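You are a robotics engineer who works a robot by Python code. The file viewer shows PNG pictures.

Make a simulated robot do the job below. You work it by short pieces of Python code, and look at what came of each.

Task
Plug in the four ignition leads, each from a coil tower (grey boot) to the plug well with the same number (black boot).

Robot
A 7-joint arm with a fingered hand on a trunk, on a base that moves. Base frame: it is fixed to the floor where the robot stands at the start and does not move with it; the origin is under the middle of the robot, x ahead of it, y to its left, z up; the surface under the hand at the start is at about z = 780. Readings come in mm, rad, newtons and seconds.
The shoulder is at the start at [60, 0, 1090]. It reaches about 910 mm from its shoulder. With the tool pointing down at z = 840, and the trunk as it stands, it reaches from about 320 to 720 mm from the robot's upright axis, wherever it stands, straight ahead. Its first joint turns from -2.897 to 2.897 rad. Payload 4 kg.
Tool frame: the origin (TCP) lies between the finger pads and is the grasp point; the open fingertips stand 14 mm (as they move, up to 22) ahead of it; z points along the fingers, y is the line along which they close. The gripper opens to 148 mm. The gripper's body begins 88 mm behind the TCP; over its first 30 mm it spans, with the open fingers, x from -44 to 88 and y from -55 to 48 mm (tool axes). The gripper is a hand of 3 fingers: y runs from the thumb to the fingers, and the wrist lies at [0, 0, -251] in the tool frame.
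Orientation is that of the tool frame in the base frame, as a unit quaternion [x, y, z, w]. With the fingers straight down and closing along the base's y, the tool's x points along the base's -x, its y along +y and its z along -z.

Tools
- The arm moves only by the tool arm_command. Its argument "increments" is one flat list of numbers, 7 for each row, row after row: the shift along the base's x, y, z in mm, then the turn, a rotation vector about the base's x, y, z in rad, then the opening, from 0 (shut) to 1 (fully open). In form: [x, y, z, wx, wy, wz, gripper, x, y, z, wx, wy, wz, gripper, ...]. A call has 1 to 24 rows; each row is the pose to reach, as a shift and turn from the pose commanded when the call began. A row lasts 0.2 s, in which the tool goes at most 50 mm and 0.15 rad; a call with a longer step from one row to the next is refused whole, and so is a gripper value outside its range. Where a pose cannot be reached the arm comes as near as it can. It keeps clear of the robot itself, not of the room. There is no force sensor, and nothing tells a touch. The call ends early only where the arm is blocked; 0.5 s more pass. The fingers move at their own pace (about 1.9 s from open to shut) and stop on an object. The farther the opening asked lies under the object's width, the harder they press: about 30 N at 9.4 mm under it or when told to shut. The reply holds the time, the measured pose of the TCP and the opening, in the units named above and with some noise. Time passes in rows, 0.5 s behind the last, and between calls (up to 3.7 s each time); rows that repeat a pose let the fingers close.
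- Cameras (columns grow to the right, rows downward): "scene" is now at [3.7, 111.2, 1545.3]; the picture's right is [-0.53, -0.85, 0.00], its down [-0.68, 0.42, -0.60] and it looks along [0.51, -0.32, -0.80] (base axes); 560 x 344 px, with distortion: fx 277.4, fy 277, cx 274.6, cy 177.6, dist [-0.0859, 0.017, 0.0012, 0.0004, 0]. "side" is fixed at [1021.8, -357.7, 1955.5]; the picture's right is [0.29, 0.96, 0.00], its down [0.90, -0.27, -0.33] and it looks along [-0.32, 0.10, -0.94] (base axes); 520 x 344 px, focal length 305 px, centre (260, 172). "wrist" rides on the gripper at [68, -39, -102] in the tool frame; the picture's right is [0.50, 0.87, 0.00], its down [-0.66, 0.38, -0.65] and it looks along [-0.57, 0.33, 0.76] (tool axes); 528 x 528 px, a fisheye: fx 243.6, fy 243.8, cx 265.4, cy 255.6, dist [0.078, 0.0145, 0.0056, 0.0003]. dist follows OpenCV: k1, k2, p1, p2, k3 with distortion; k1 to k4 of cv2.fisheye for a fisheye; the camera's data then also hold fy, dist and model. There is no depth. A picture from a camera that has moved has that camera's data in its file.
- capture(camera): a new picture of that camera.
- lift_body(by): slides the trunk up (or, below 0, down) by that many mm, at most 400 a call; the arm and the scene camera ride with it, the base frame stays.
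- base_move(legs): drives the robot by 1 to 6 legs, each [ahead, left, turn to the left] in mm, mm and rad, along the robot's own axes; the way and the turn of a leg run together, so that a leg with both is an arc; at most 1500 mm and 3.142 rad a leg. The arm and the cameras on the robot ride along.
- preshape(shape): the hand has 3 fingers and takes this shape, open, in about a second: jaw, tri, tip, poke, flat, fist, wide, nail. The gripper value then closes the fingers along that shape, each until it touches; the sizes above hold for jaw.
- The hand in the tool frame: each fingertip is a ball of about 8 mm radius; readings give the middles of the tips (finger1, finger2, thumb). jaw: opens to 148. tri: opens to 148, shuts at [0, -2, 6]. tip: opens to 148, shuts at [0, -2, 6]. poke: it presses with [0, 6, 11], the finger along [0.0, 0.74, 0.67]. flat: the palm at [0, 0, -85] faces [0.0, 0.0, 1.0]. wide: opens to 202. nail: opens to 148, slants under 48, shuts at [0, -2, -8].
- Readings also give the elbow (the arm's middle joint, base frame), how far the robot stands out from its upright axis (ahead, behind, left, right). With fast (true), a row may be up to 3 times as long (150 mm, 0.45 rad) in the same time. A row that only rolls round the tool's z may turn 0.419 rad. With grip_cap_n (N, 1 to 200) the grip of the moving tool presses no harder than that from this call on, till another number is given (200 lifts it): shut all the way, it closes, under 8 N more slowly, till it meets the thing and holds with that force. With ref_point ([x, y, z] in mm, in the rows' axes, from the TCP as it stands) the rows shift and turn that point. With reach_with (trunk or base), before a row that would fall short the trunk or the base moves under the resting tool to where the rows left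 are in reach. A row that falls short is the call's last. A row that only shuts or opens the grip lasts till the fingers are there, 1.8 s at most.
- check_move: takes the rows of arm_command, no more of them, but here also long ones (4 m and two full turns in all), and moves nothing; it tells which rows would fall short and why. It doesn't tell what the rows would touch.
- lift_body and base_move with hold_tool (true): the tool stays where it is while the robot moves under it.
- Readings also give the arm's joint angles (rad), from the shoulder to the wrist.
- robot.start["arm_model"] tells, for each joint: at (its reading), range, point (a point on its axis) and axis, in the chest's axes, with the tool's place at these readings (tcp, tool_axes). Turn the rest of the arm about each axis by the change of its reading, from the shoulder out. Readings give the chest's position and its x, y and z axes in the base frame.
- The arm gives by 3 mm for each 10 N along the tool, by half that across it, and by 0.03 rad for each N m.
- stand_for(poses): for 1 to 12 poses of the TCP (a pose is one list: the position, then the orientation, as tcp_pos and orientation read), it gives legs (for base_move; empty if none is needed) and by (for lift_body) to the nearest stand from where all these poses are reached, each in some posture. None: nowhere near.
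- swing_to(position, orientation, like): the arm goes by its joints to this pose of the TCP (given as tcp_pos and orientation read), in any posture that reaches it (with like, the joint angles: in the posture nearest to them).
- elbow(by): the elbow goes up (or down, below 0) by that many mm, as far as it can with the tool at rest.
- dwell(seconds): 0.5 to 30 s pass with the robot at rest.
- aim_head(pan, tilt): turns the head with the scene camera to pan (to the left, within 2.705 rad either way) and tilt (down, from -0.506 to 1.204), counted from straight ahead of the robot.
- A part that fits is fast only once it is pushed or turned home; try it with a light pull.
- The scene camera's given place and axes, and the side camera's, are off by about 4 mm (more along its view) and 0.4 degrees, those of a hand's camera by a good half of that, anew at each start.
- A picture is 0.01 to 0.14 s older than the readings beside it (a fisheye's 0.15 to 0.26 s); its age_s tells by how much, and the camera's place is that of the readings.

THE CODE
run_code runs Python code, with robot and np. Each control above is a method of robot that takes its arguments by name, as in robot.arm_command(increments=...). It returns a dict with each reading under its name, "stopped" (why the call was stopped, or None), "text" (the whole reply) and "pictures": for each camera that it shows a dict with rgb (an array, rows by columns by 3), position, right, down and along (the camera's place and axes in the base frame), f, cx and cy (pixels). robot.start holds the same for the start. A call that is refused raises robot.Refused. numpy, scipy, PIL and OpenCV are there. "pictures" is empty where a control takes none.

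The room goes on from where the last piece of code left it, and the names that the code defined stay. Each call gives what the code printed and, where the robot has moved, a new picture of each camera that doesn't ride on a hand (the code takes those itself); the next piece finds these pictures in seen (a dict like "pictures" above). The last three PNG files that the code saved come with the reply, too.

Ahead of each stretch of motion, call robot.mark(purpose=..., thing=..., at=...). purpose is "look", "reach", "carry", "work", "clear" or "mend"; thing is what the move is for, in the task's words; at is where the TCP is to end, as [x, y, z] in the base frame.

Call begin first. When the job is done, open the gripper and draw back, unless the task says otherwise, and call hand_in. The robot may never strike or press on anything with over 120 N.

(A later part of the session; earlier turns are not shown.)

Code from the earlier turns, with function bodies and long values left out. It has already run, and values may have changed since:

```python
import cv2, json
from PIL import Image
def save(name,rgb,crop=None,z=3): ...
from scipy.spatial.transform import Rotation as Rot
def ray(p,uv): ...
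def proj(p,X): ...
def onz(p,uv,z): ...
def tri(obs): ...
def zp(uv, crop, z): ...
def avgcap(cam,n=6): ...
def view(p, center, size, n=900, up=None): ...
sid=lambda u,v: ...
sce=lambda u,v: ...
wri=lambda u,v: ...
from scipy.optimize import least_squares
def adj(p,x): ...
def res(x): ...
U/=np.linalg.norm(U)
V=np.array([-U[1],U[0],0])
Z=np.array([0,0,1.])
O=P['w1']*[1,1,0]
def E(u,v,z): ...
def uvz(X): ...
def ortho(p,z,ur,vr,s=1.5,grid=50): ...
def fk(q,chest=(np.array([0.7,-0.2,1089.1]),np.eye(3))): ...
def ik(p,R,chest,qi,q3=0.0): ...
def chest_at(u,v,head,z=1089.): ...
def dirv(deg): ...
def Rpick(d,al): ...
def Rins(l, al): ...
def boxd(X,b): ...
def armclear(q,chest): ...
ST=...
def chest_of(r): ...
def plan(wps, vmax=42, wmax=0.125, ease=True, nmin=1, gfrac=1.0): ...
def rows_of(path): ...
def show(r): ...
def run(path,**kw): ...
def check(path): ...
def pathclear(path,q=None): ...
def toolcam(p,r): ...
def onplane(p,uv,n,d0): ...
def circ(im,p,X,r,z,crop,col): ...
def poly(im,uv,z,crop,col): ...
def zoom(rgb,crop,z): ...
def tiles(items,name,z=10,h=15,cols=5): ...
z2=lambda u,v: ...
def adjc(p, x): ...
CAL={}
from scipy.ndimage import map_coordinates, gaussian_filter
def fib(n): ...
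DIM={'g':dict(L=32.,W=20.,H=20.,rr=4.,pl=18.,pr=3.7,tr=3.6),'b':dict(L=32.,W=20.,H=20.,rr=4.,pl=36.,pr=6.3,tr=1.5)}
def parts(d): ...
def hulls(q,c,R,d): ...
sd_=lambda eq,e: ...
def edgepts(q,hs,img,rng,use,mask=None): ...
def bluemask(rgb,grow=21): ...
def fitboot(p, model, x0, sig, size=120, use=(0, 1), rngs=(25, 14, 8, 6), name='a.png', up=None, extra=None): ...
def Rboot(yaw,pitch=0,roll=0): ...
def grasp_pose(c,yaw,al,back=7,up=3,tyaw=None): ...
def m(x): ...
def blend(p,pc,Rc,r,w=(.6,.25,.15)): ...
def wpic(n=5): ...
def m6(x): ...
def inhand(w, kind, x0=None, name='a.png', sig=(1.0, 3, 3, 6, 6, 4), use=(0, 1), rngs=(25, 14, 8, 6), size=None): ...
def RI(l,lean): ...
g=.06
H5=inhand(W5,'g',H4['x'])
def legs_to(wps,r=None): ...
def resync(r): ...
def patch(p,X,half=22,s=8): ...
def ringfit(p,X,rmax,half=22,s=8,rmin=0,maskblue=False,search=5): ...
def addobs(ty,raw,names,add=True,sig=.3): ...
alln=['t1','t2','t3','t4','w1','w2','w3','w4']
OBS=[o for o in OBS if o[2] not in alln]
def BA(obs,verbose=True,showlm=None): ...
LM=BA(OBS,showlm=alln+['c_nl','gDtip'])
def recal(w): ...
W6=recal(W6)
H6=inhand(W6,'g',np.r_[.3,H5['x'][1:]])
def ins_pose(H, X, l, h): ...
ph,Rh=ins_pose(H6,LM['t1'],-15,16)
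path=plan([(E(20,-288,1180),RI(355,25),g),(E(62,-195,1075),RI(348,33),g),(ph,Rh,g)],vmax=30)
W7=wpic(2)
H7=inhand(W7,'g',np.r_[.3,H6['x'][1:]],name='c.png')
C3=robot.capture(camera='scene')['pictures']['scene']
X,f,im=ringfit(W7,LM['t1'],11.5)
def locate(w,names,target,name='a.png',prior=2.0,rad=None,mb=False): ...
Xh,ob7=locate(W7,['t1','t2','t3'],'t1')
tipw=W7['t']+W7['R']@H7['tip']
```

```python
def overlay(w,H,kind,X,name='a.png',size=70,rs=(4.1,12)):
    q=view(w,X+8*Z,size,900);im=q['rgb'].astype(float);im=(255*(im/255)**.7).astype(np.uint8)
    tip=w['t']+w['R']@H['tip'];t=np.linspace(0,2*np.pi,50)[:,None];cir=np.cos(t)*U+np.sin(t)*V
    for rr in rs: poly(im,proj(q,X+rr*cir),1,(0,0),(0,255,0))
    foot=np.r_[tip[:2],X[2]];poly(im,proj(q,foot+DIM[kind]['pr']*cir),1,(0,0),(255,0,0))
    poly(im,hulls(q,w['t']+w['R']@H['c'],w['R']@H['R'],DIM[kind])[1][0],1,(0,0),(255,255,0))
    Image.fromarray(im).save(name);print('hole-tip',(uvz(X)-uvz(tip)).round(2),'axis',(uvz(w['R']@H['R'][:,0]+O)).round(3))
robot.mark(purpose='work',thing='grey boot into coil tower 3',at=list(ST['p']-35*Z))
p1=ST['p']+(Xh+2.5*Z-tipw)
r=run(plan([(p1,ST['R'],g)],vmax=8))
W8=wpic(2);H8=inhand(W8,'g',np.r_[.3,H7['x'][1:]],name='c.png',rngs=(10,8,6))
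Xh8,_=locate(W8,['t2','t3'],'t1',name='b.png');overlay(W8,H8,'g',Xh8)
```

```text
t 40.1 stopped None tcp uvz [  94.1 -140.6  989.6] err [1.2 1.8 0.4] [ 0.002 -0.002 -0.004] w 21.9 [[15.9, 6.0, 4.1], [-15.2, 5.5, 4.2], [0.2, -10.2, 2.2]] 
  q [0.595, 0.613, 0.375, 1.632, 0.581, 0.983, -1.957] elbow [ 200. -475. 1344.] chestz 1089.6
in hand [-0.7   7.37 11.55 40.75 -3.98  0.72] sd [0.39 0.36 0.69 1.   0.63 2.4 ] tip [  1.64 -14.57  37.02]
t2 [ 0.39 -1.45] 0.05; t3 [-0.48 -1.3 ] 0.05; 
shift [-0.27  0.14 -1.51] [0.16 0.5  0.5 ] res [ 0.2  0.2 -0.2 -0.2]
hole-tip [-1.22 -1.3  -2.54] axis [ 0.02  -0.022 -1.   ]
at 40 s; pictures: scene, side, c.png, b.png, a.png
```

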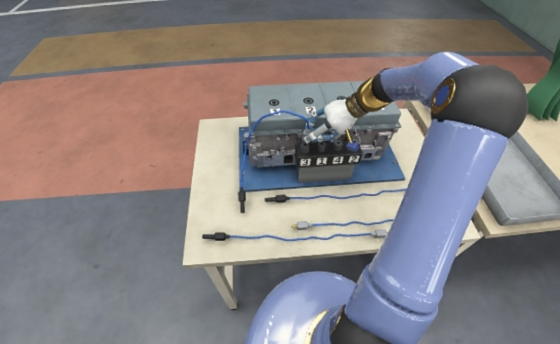

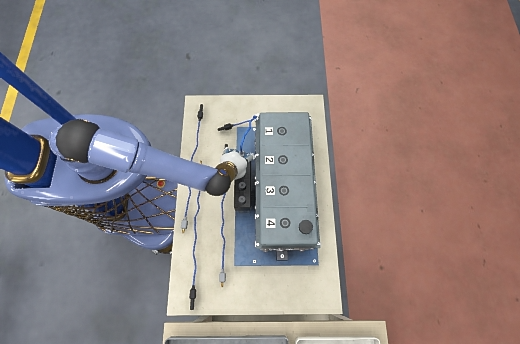

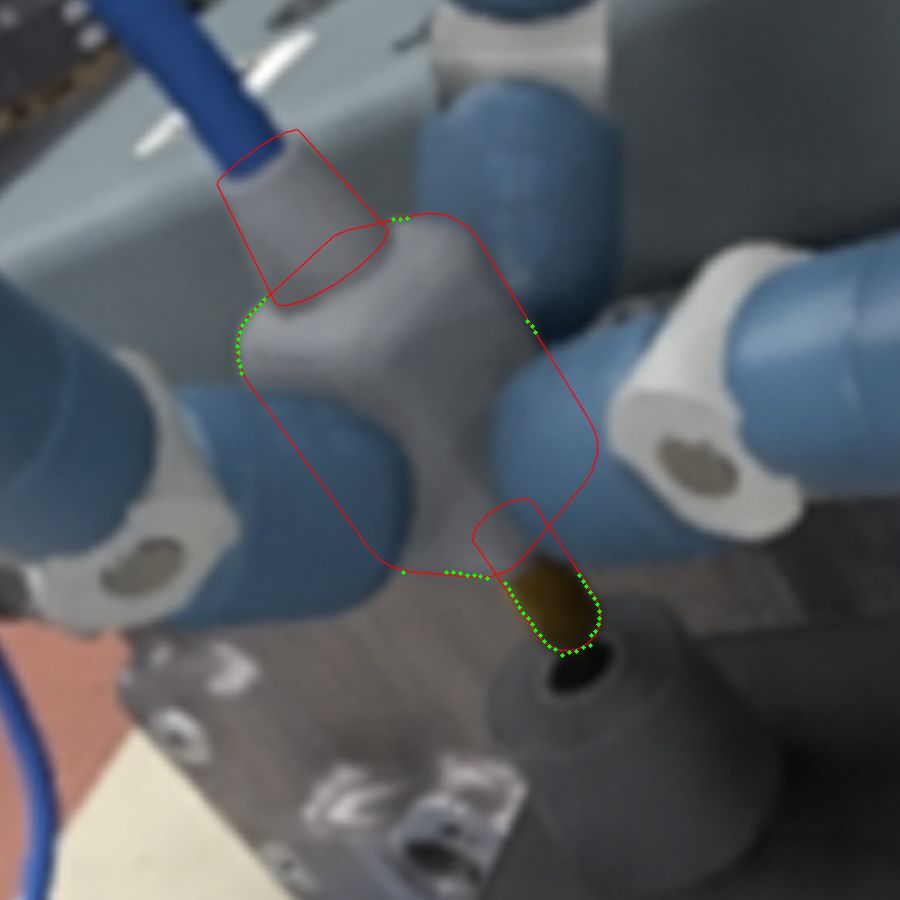

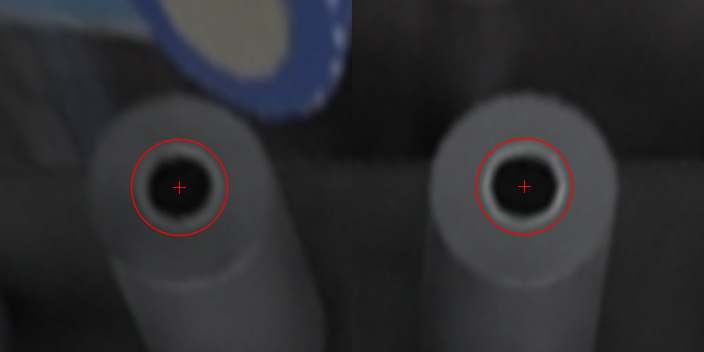

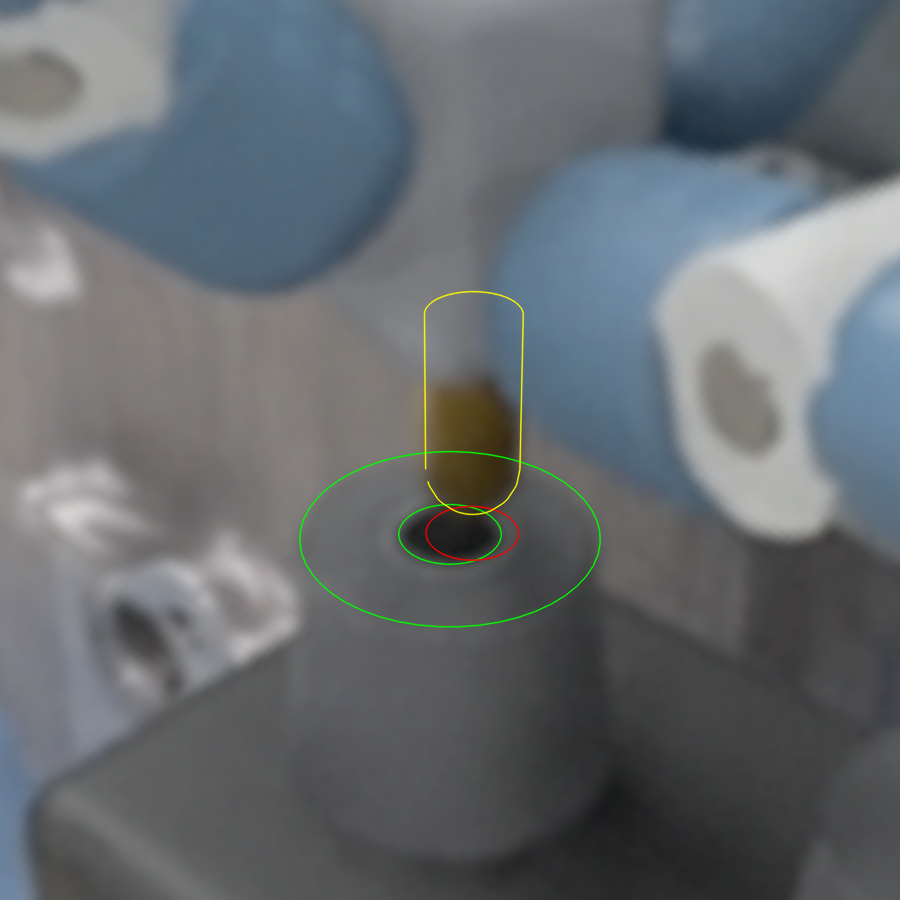

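```python
p2=ST['p']-1.1*U-1.2*V
r=run([(p2-.5*Z,ST['R'],g),(p2-3*Z,ST['R'],g),(p2-7*Z,ST['R'],g)])
W9=wpic(2);H9=inhand(W9,'g',np.r_[.3,H7['x'][1:]],name='c.png',rngs=(10,8,6),use=(0,))
Xh9,_=locate(W9,['t2','t3'],'t1',name='b.png');overlay(W9,H7,'g',Xh9)
```

```text
t 41.1 stopped None tcp uvz [  92.9 -142.9  984.3] err [1.  0.7 2.1] [ 0.002 -0.002 -0.004] w 21.7 [[15.9, 6.0, 4.1], [-15.2, 5.5, 4.2], [0.2, -10.2, 2.2]] 
  q [0.595, 0.621, 0.377, 1.644, 0.583, 0.965, -1.965] elbow [ 198. -471. 1343.] chestz 1089.6
in hand [-0.55  7.36 11.55 42.08 -4.7   1.65] sd [0.37 0.39 0.7  3.64 1.67 3.02] tip [  2.21 -15.15  36.48]
t2 [ 0.15 -0.95] 0.07; t3 [-0.14 -0.69] 0.05; 
shift [-0.08 -0.34 -0.5 ] [0.16 0.49 0.46] res [ 0.1  0.4 -0.1 -0.3]
hole-tip [ 0.1  -0.51  5.02] axis [ 0.002  0.013 -1.   ]
at 41 s; pictures: scene, side, c.png, b.png, a.png
```

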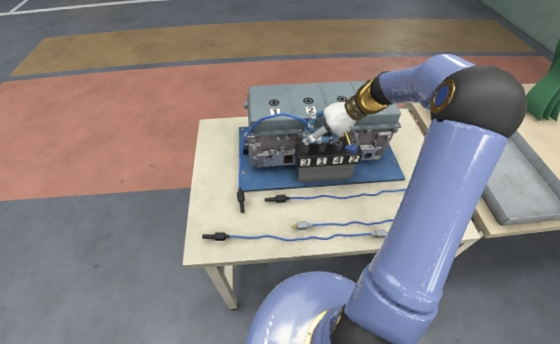

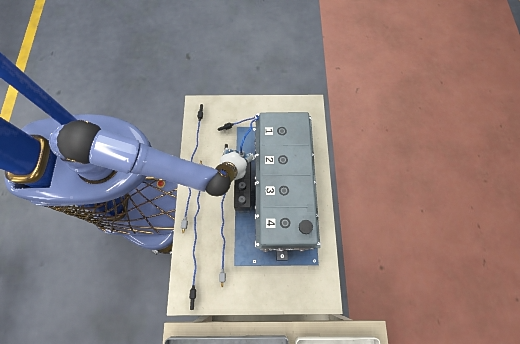

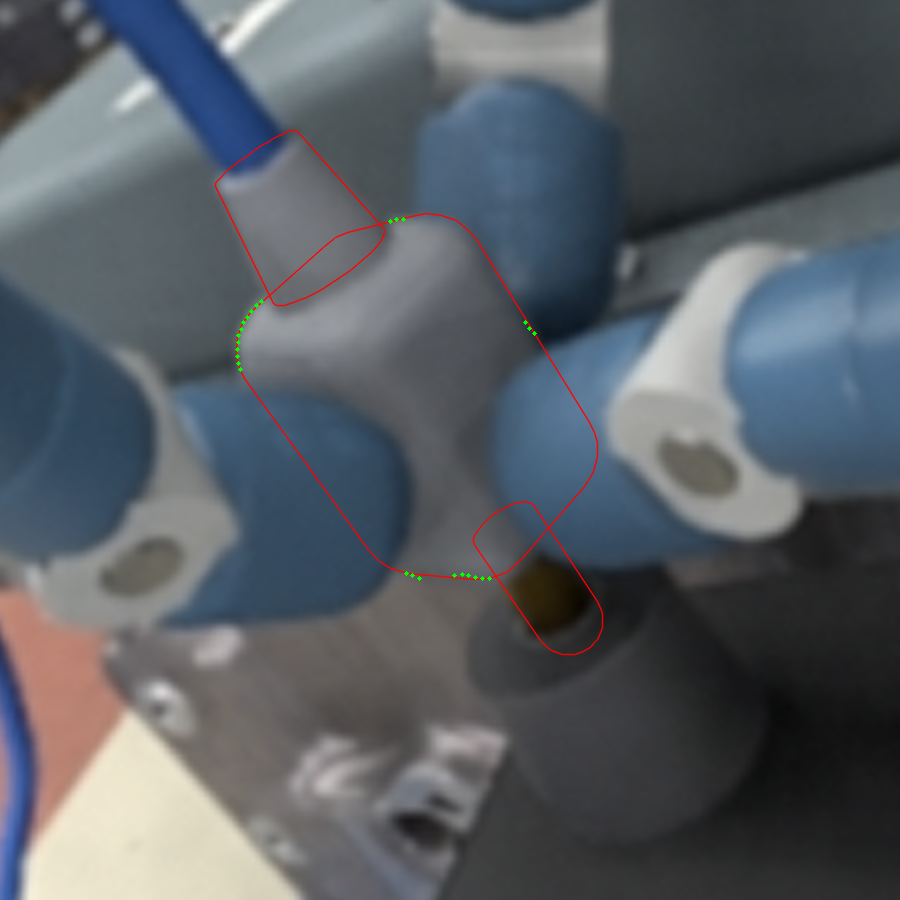

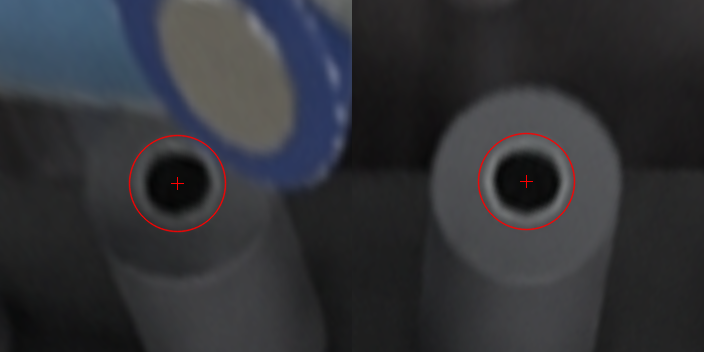

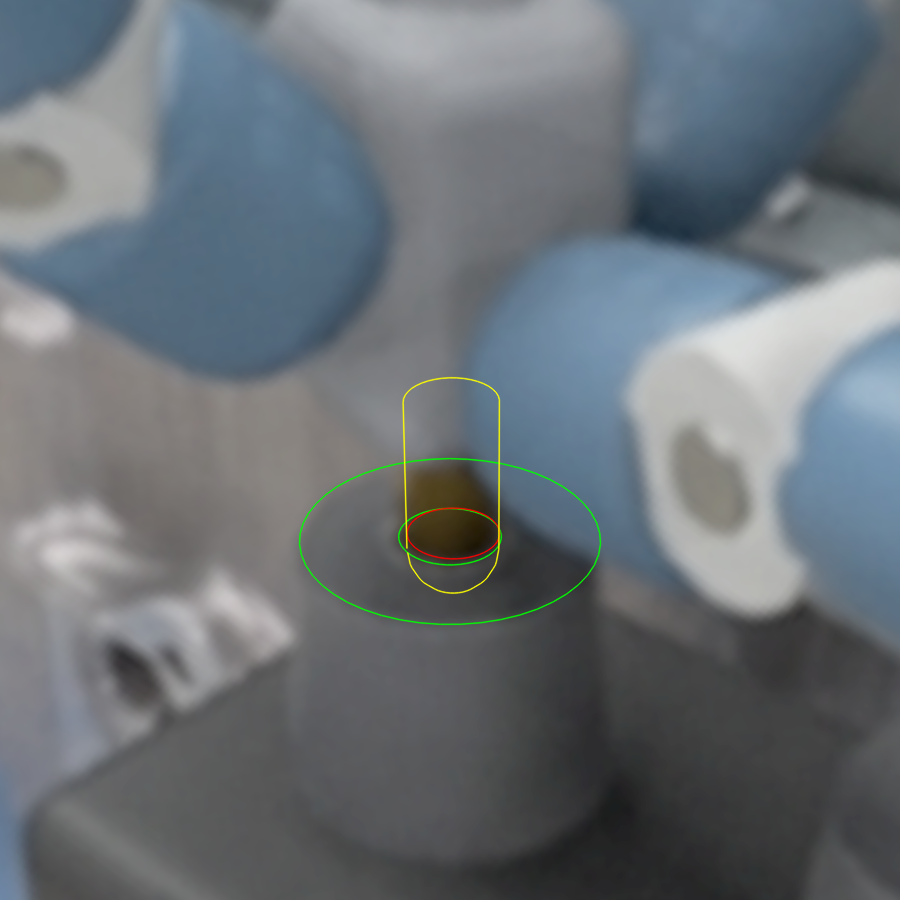

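```python
p3=ST['p'].copy()
r=run([(p3-d*Z,ST['R'],g) for d in(4,8,12,15,16.5)])
W10=wpic(2);H10=inhand(W10,'g',np.r_[.3,H7['x'][1:]],name='c.png',rngs=(25,14,8,6),use=(0,))
Xh10,_=locate(W10,['t3'],'t1',name='b.png');overlay(W10,H7,'g',Xh10)
save('b.png',W10['rgb'],(100,100,400,330),4)
```

```text
t 42.5 stopped None tcp uvz [  93.8 -143.6  971.9] err [ 2.  -0.   6.2] [ 0.008 -0.    -0.004] w 21.7 [[15.0, 7.2, 3.3], [-15.0, 6.3, 3.5], [0.2, -9.4, 1.2]] 
  q [0.604, 0.642, 0.382, 1.656, 0.592, 0.939, -1.993] elbow [ 200. -468. 1339.] chestz 1090.5
in hand [-0.26  8.48  9.51 40.08 -6.18  3.07] sd [0.36 0.4  0.69 3.54 1.51 2.84] tip [  3.37 -13.09  35.14]
t3 [0.58 1.06] 0.72; 
shift [0.48 0.3  0.52] [0.69 1.5  1.18] res [ 0. -0.]
hole-tip [ 0.6   0.11 20.81] axis [ 0.     0.015 -1.   ]
at 42 s; pictures: scene, side, c.png, a.png, b.png
```

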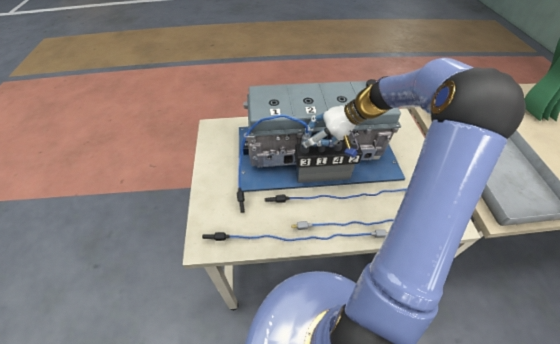

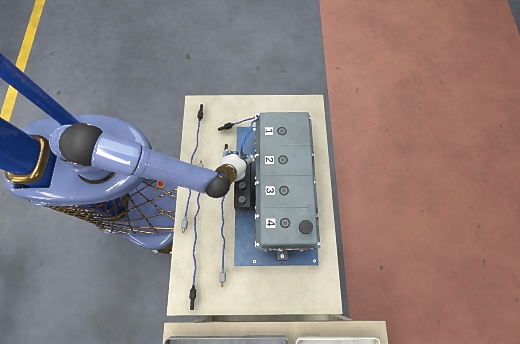

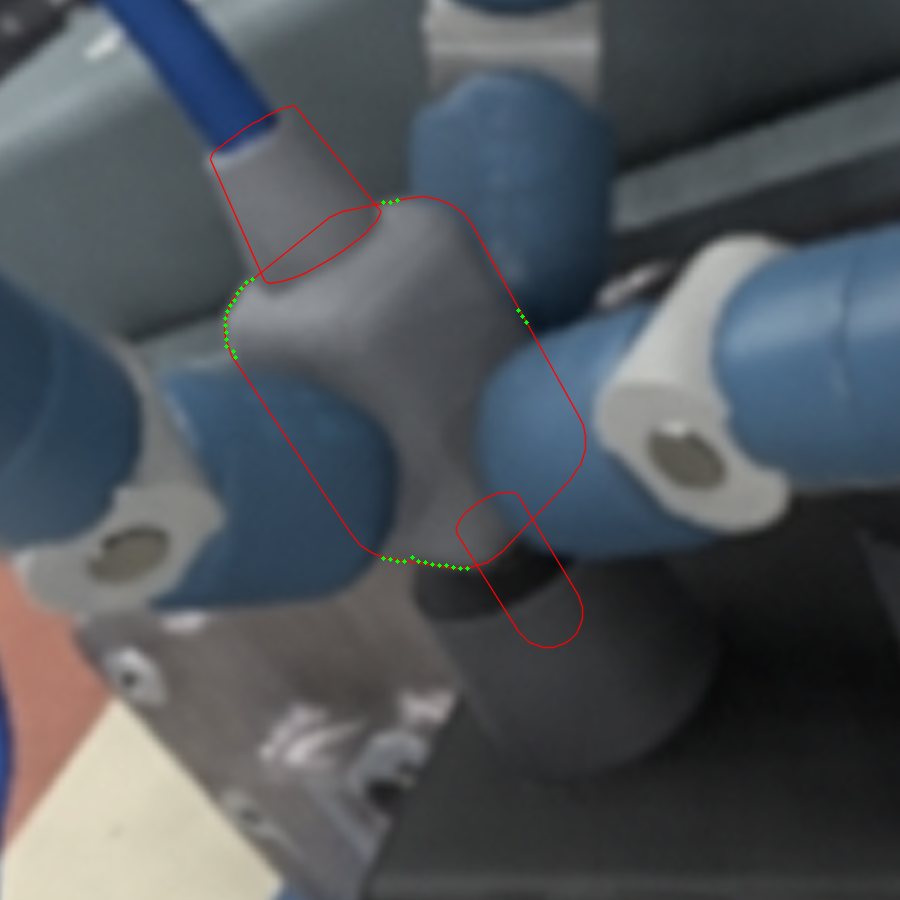

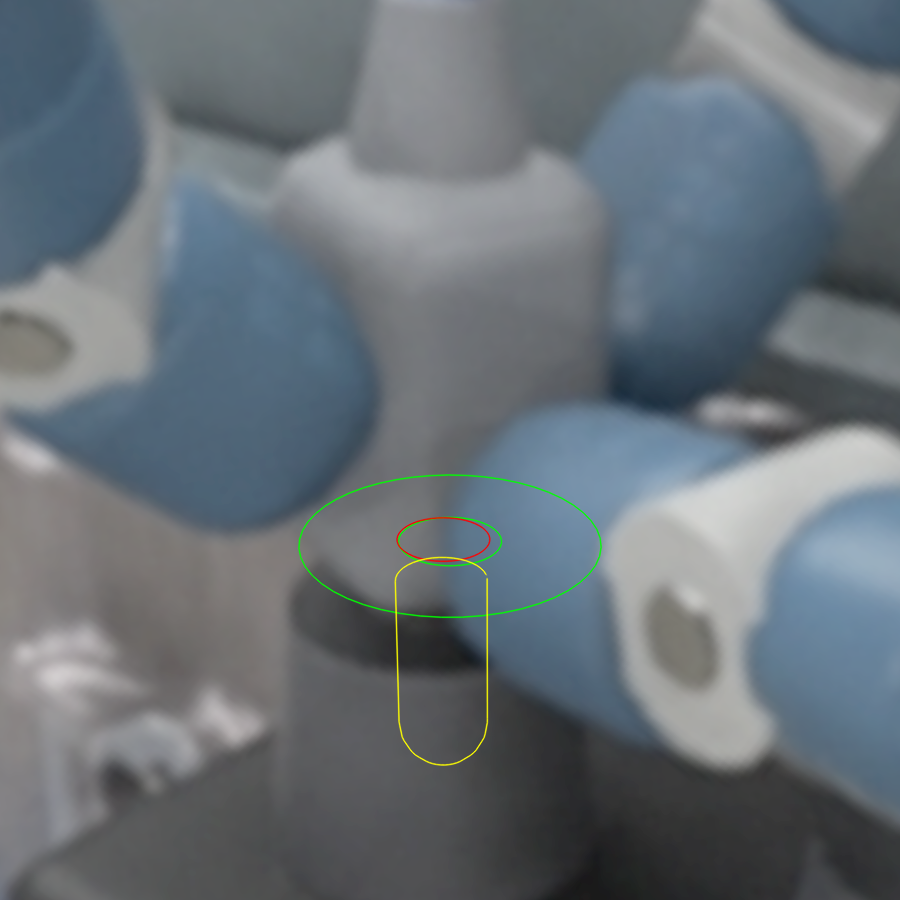

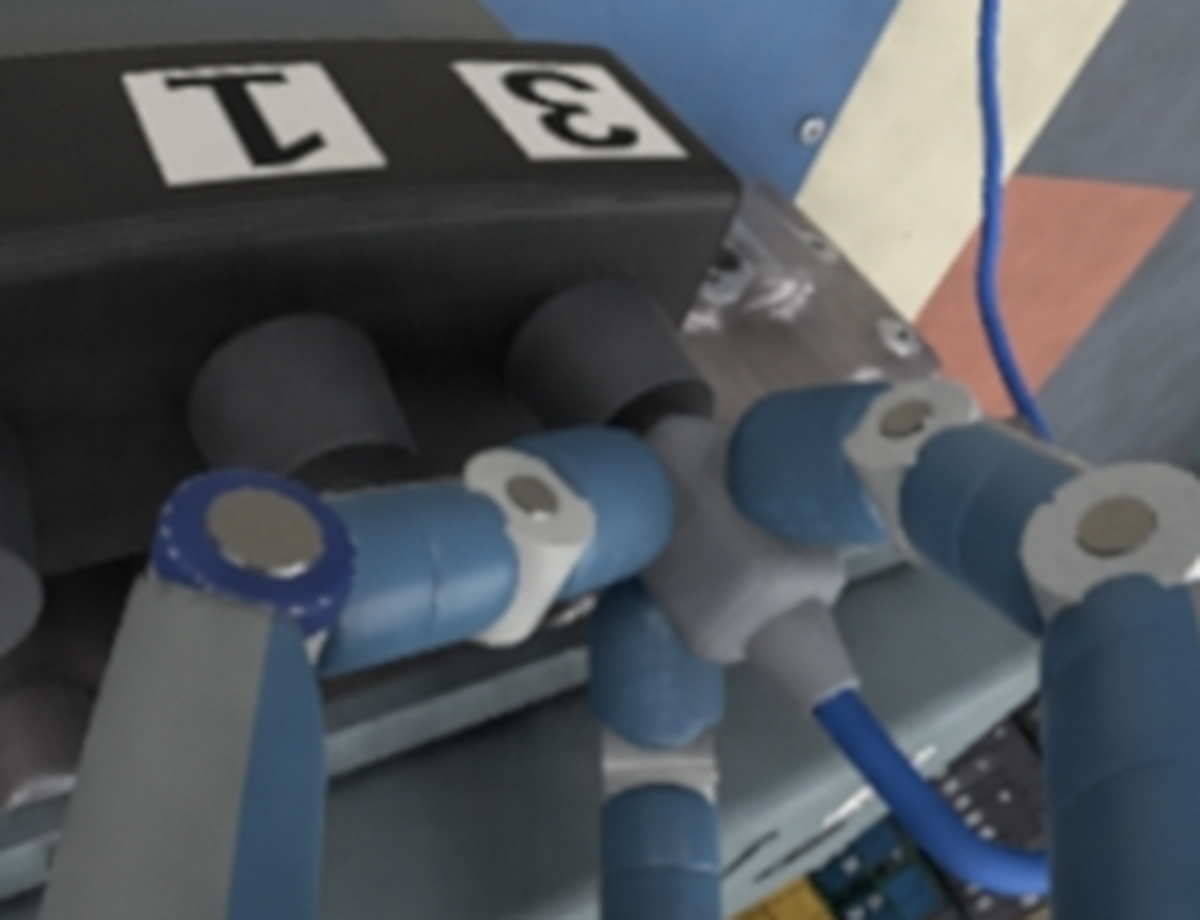

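```python
def wpic(n=2,w=(0.,.7,.3)):
    p=avgcap('wrist',n);b=blend(p,ST['p'],ST['R'],ST['r'],w=(w[0]+1e-6,w[1],w[2]-1e-6));a=adjc(b,CAL['W']);a['raw']=b;return a
def reblend(wp,r):
    return wp
p4=ST['p'].copy()
r=run([(p4-d*Z,ST['R'],g) for d in(2,4)])
W11=wpic(2);print(W11['dk']);H11=inhand(W11,'g',np.r_[.3,H10['x'][1:4],-3,2],name='c.png',rngs=(25,14,8,6),use=(0,))
overlay(W11,H11,'g',LM['t1'])
save('b.png',W11['rgb'],(100,100,400,330),4)
```

```text
t 43.3 stopped None tcp uvz [  93.4 -143.7  970.2] err [ 1.6 -0.   8.5] [ 0.01   0.    -0.002] w 23.4 [[14.8, 6.9, 3.3], [-15.7, 4.9, 2.6], [0.2, -7.2, -0.7]] 
  q [0.602, 0.648, 0.382, 1.656, 0.592, 0.934, -1.997] elbow [ 204. -466. 1339.] chestz 1090.7
(array([ 0.67692703, -1.9610895 ,  7.6494438 ]), array([ 0.00698181,  0.00073796, -0.00351938]))
in hand [-0.16  8.27  8.82 39.91 -5.14  2.02] sd [0.35 0.42 0.71 2.88 1.45 2.78] tip [  2.86 -13.27  34.56]
hole-tip [-0.96  1.68 15.61] axis [-0.003 -0.03  -1.   ]
at 43 s; pictures: scene, side, c.png, a.png, b.png
```

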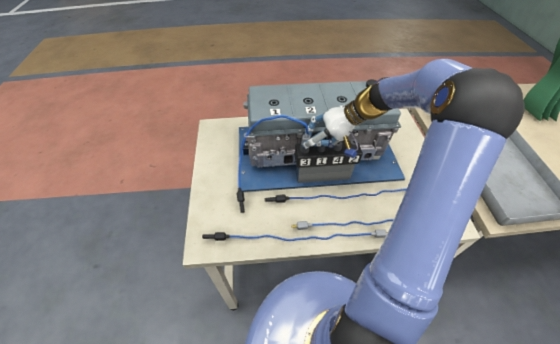

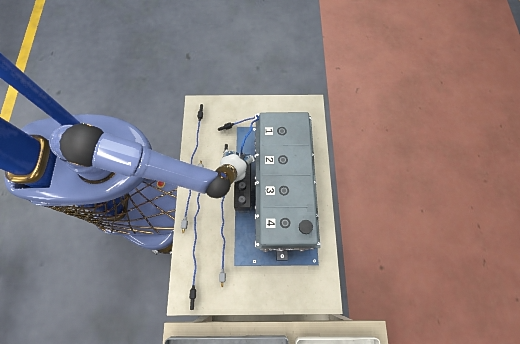

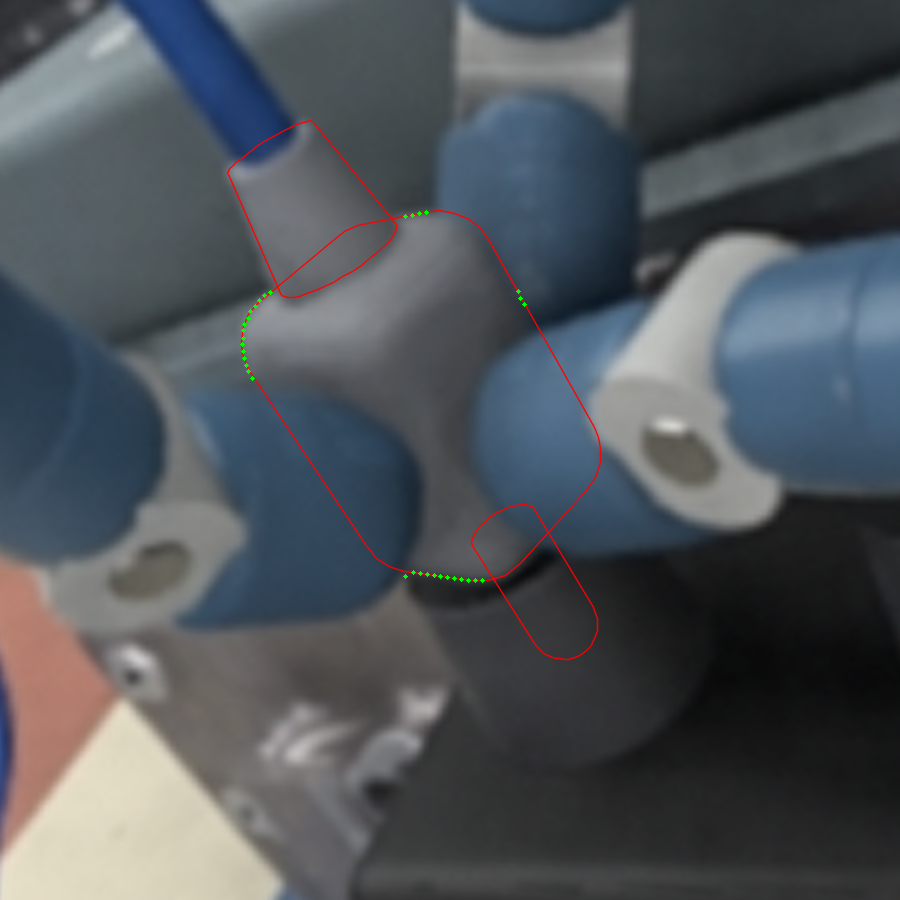

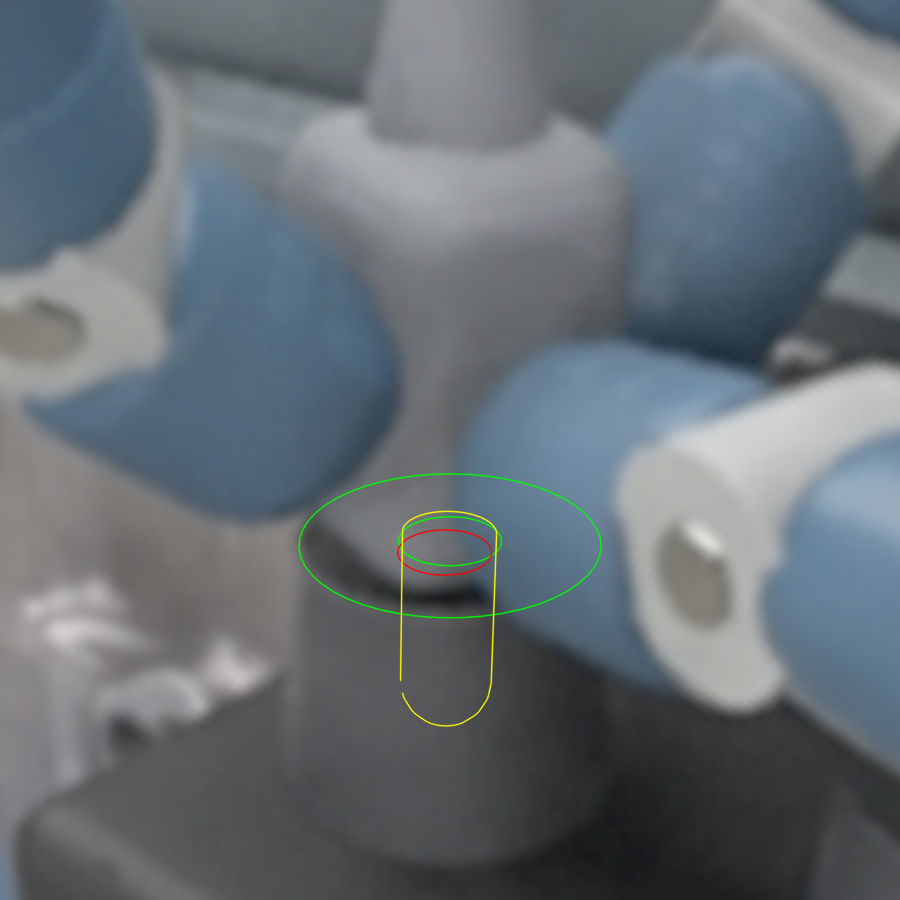

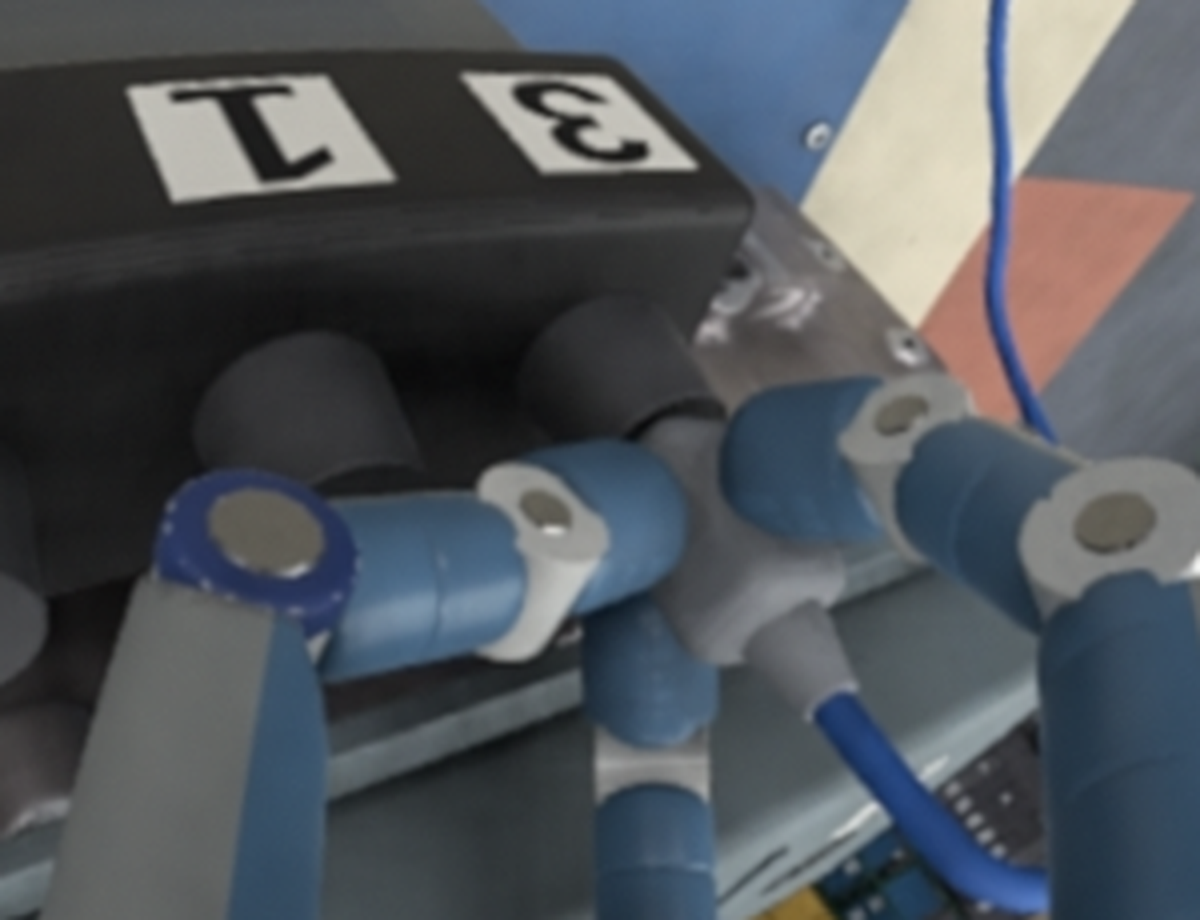

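```python
p5=ST['p'].copy()
robot.mark(purpose='work',thing='light pull on the grey boot in tower 3',at=list(p5+11.5*Z))
r=run([(p5+d*Z,ST['R'],g) for d in(6,11.5)])
W12=wpic(2);print(W12['dk']);H12=inhand(W12,'g',np.r_[.3,H10['x'][1:4],-3,2],name='c.png',rngs=(25,14,8,6),use=(0,))
overlay(W12,H12,'g',LM['t1'])
```

```text
t 44.2 stopped None tcp uvz [  91.7 -141.9  972.4] err [-0.2  1.7 -0.8] [ 0.001  0.    -0.003] w 23.9 [[15.9, 5.2, 3.0], [-16.3, 3.3, 2.8], [0.0, -8.1, -0.3]] 
  q [0.597, 0.637, 0.38, 1.655, 0.583, 0.942, -1.979] elbow [ 202. -467. 1340.] chestz 1089.4
(array([ 0.68126416, -1.95929408, -2.26654452]), array([-0.00301488, -0.0019938 , -0.00595347]))
in hand [-0.38  6.76 10.43 41.11 -4.87  3.71] sd [0.39 0.47 0.82 3.14 1.46 2.77] tip [  2.47 -15.32  35.73]
hole-tip [-0.8   0.49 15.84] axis [ 0.022 -0.04  -0.999]
at 44 s; pictures: scene, side, c.png, a.png
```

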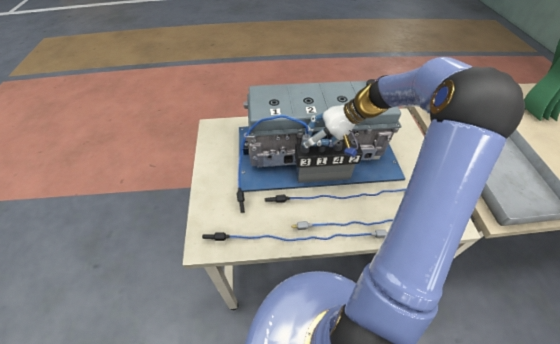

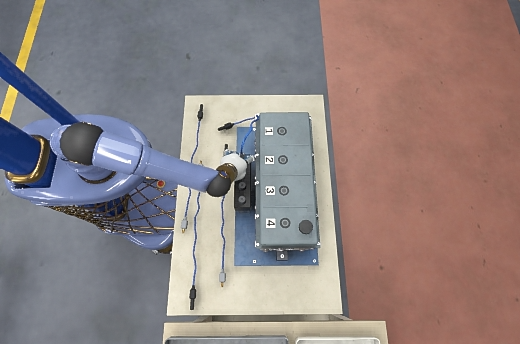

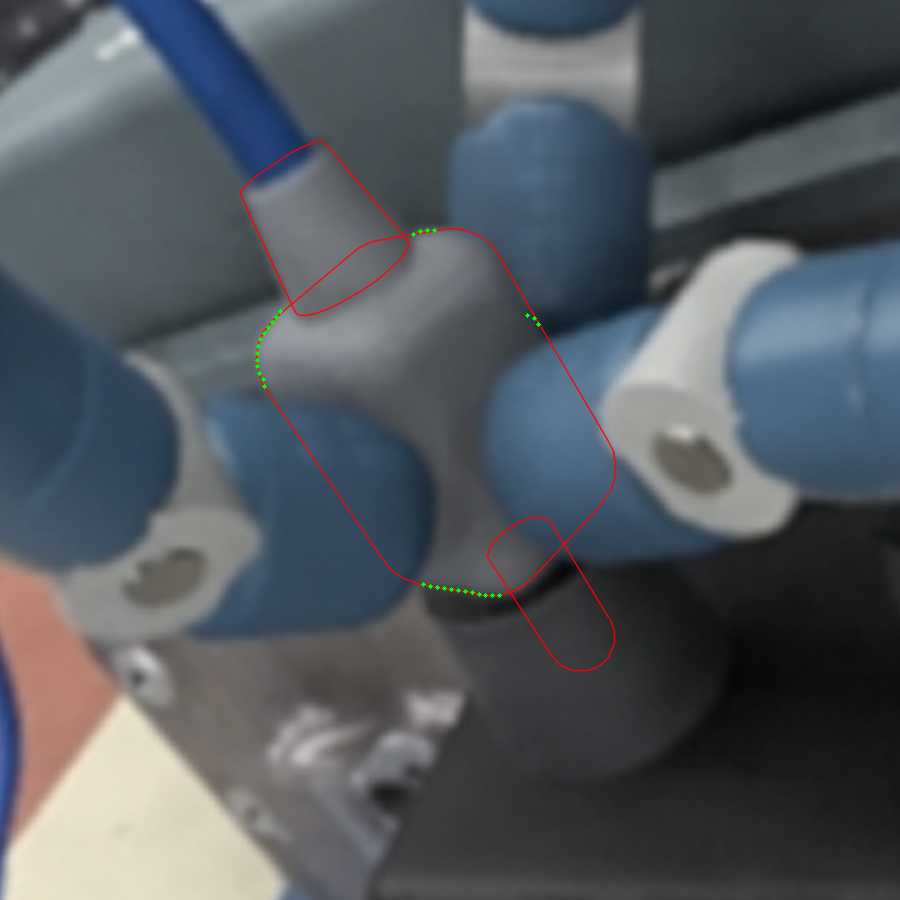

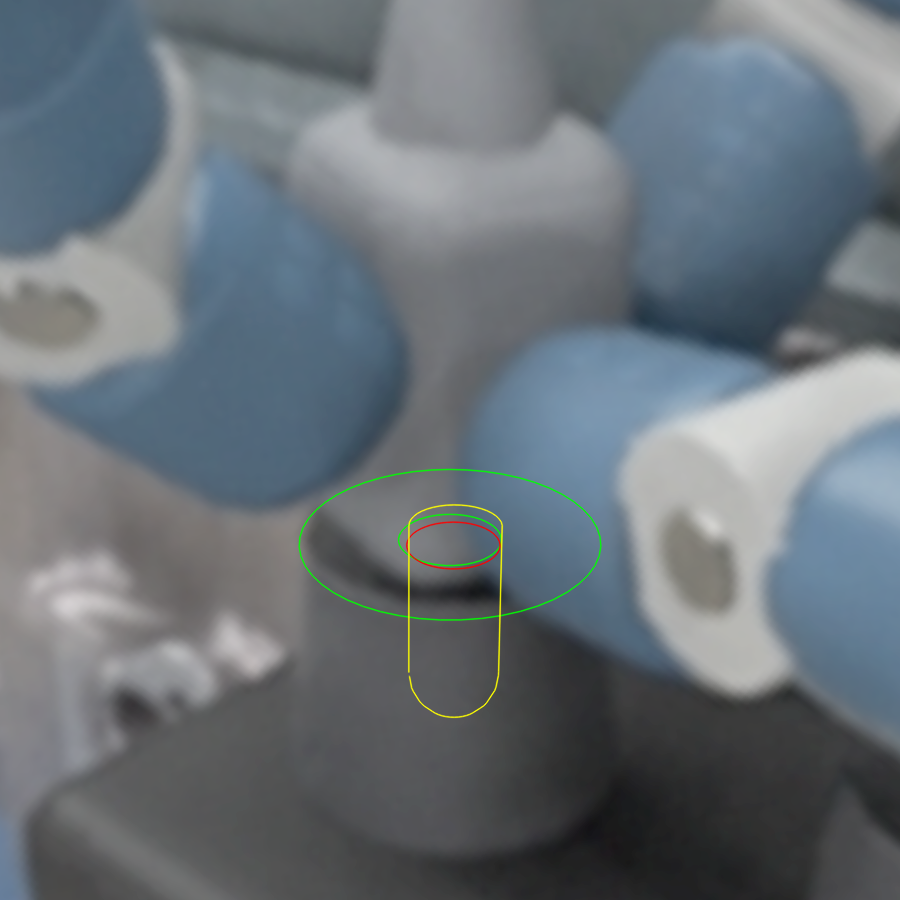

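```python
def fitmulti(pics,model,x0,sig,size=130,use=(0,1,2),rngs=(30,18,10,7),name='a.png',n=600,extra=None,usemask=True):
    x0=np.array(x0,float);x=x0.copy();c,R,d=model(x);sig=np.array(sig,float)
    qs=[view(p,c+R[:,0]*d['pl']/3,size,n,up=(V if abs((c-p['position'])[2])/np.linalg.norm(c-p['position'])>.93 else None)) for p in pics]
    imgs=[gaussian_filter(q['rgb'].astype(float),(1.5,1.5,0)) for q in qs];mks=[bluemask(q['rgb'],9)&(q['rgb'][...,2]>70) if usemask else None for q in qs]
    pxs=[np.linalg.norm(c-p['position'])/p['f']*n/size for p in pics]
    for rng in rngs:
        EP=[]
        for q,img,mk in zip(qs,imgs,mks):
            ep=edgepts(q,hulls(q,*model(x)),img,rng,use,mk);EP.append((np.array([e[0] for e in ep]),np.array([e[1] for e in ep])))
        def f(x):
            out=[]
            for q,(ks,es),px in zip(qs,EP,pxs):
                if not len(es):continue
                hs=hulls(q,*model(x));r=np.zeros(len(es))
                for k in use:
                    if (ks==k).any(): r[ks==k]=sd_(hs[k][1],es[ks==k])
                r=r/max(1.5,.4*px);out.append(np.sign(r)*np.sqrt(np.log1p(r*r))*.6*min(1,(5/px)**.5))
            return np.concatenate(out+[(x-x0)/sig]+([extra(x)] if extra else []))
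        s=least_squares(f,x,x_scale=sig,max_nfev=15);x=s.x
    ims=[]
    for q,(ks,es) in zip(qs,EP):
        im=(255*(q['rgb']/255.)**.7).astype(np.uint8)
        for v,_ in hulls(q,*model(x)):cv2.polylines(im,[np.round(v).astype(np.int32)],True,(255,0,0),1,cv2.LINE_AA)
        for e in es:cv2.circle(im,tuple(int(a) for a in e.round()),1,(0,255,0),-1)
        ims.append(im)
    Image.fromarray(np.hstack(ims)).save(name)
    return x,np.sqrt(np.diag(np.linalg.inv(s.jac.T@s.jac)))
def fixed(n=2): return adjc(avgcap('scene',n),CAL['C']),adjc(avgcap('side',n),CAL['S'])
Cn,Sn=fixed()
save('c.png',W12['rgb'],None,2)
def m(x):
    d=dict(DIM['b']);d.update(L=x[3],W=x[4],H=x[4],rr=x[5],pl=x[6],pr=x[7],tr=x[8]);return E(x[0],x[1],790),Rboot(x[2]),d
x,sd=fitmulti([W7,Cn],m,[2,-218,180,33,21.8,5.4,35,6.3,1.5],[5,5,5,2,2,1,3,1,1],name='b.png');print(x.round(2),sd.round(2))
DIM['b'].update(L=33,W=21.8,H=21.8,rr=5.4,pl=x[6]+(x[3]-33)/2,pr=x[7],tr=max(x[8],.5))
X,e=tri([(Cn,(241.5,198.5)),(Sn,(229,127))]);X2,e=tri([(Cn,(242.5,211)),(Sn,(219,130))]);print(uvz(X),uvz(X2))
```

```text
[   5.57 -214.69  179.88   32.27   21.04    5.54   33.81    6.54    1.79] [0.45 0.12 0.28 1.28 0.33 0.68 1.09 0.18 0.94]
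[-122.79824553 -207.36407872  791.13346115] [-118.36596808 -249.63100661  779.55993584]
at 44 s; pictures: c.png, b.png
```

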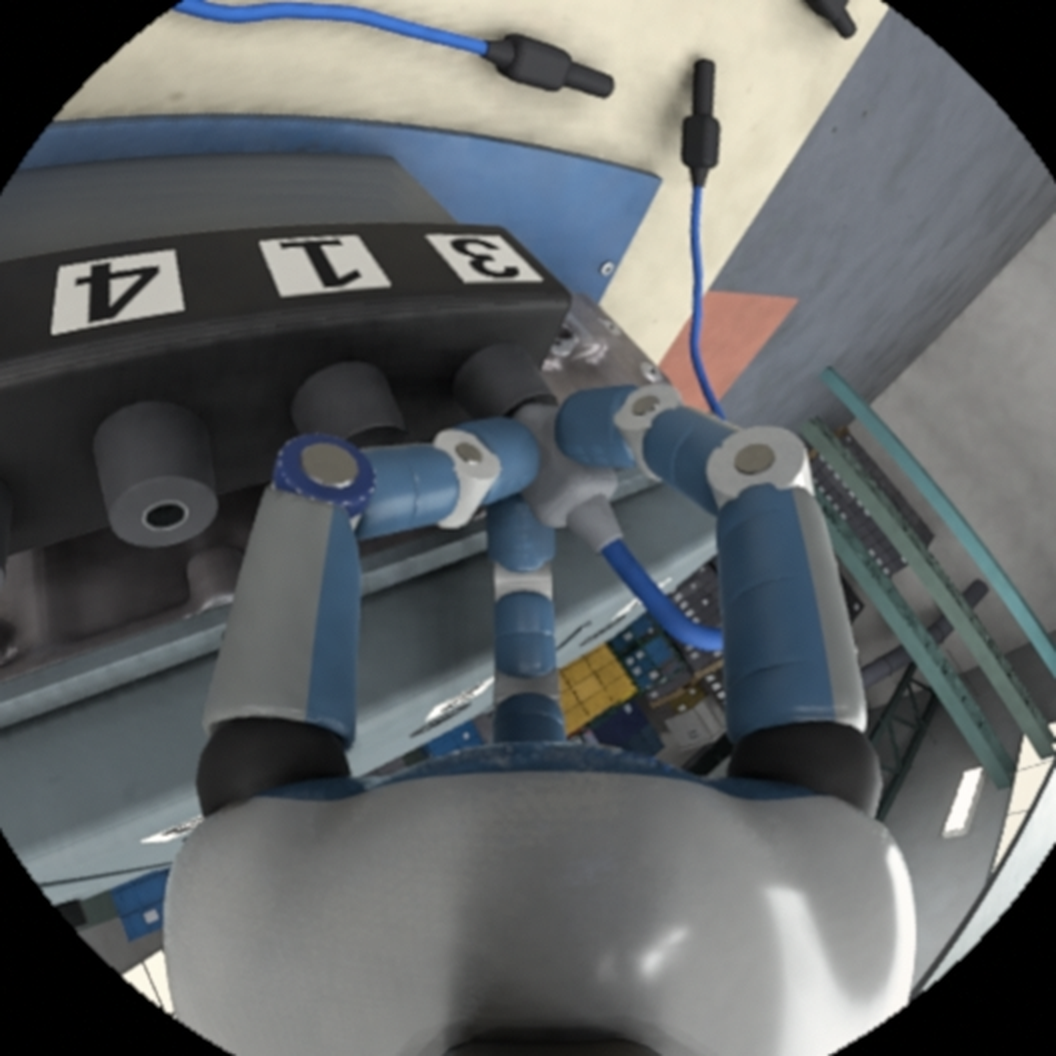

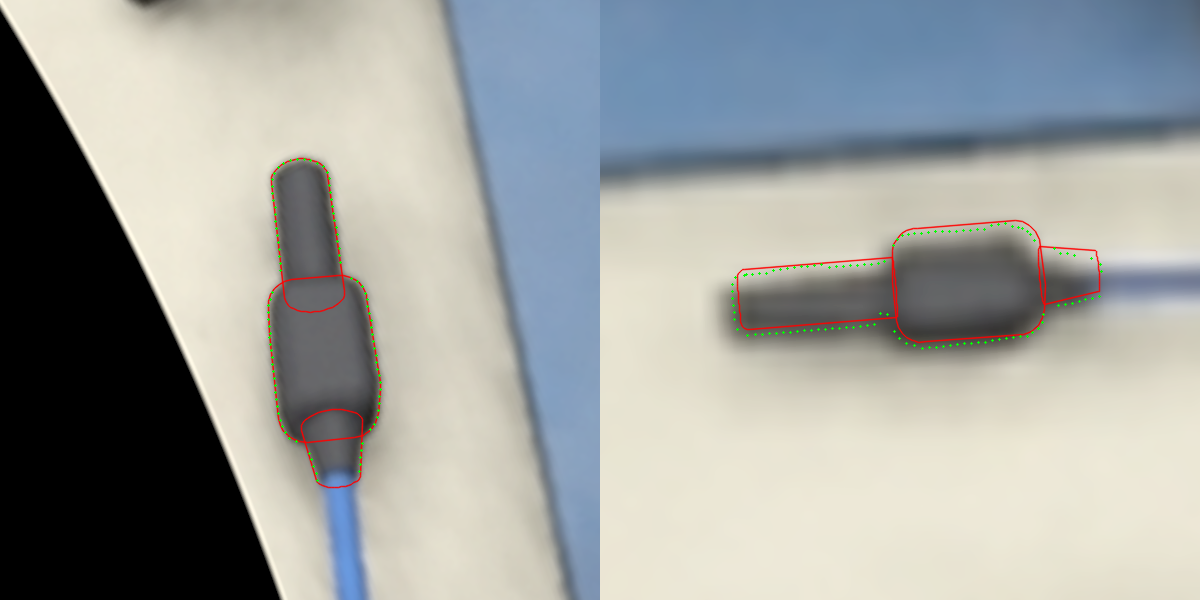

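```python
DIM['b'].update(pl=34.5,pr=6.55,tr=1.8)
def mb(x): return E(x[0],x[1],x[2]),Rboot(x[3],x[4],x[5]),DIM['b']
xb,sd=fitmulti([W12,Cn,Sn],mb,[-122,-207,800,275,15,0],[10,10,10,15,20,20],name='b.png',rngs=(45,30,18,10,7));print(xb.round(1),sd.round(1))
c,R,_=mb(xb);print('tip',uvz(c+51*R[:,0]))
save('a.png',Cn['rgb'],(210,90,370,230),7);save('c.png',Sn['rgb'],(190,95,300,205),9)
```

```text
[-123.9 -209.3  806.3  274.9   28.4   23.4] [0.5 0.3 0.4 1.1 0.9 2.8]
tip [-120.08830648 -253.97728878  782.09817874]
at 44 s; pictures: b.png, a.png, c.png
```

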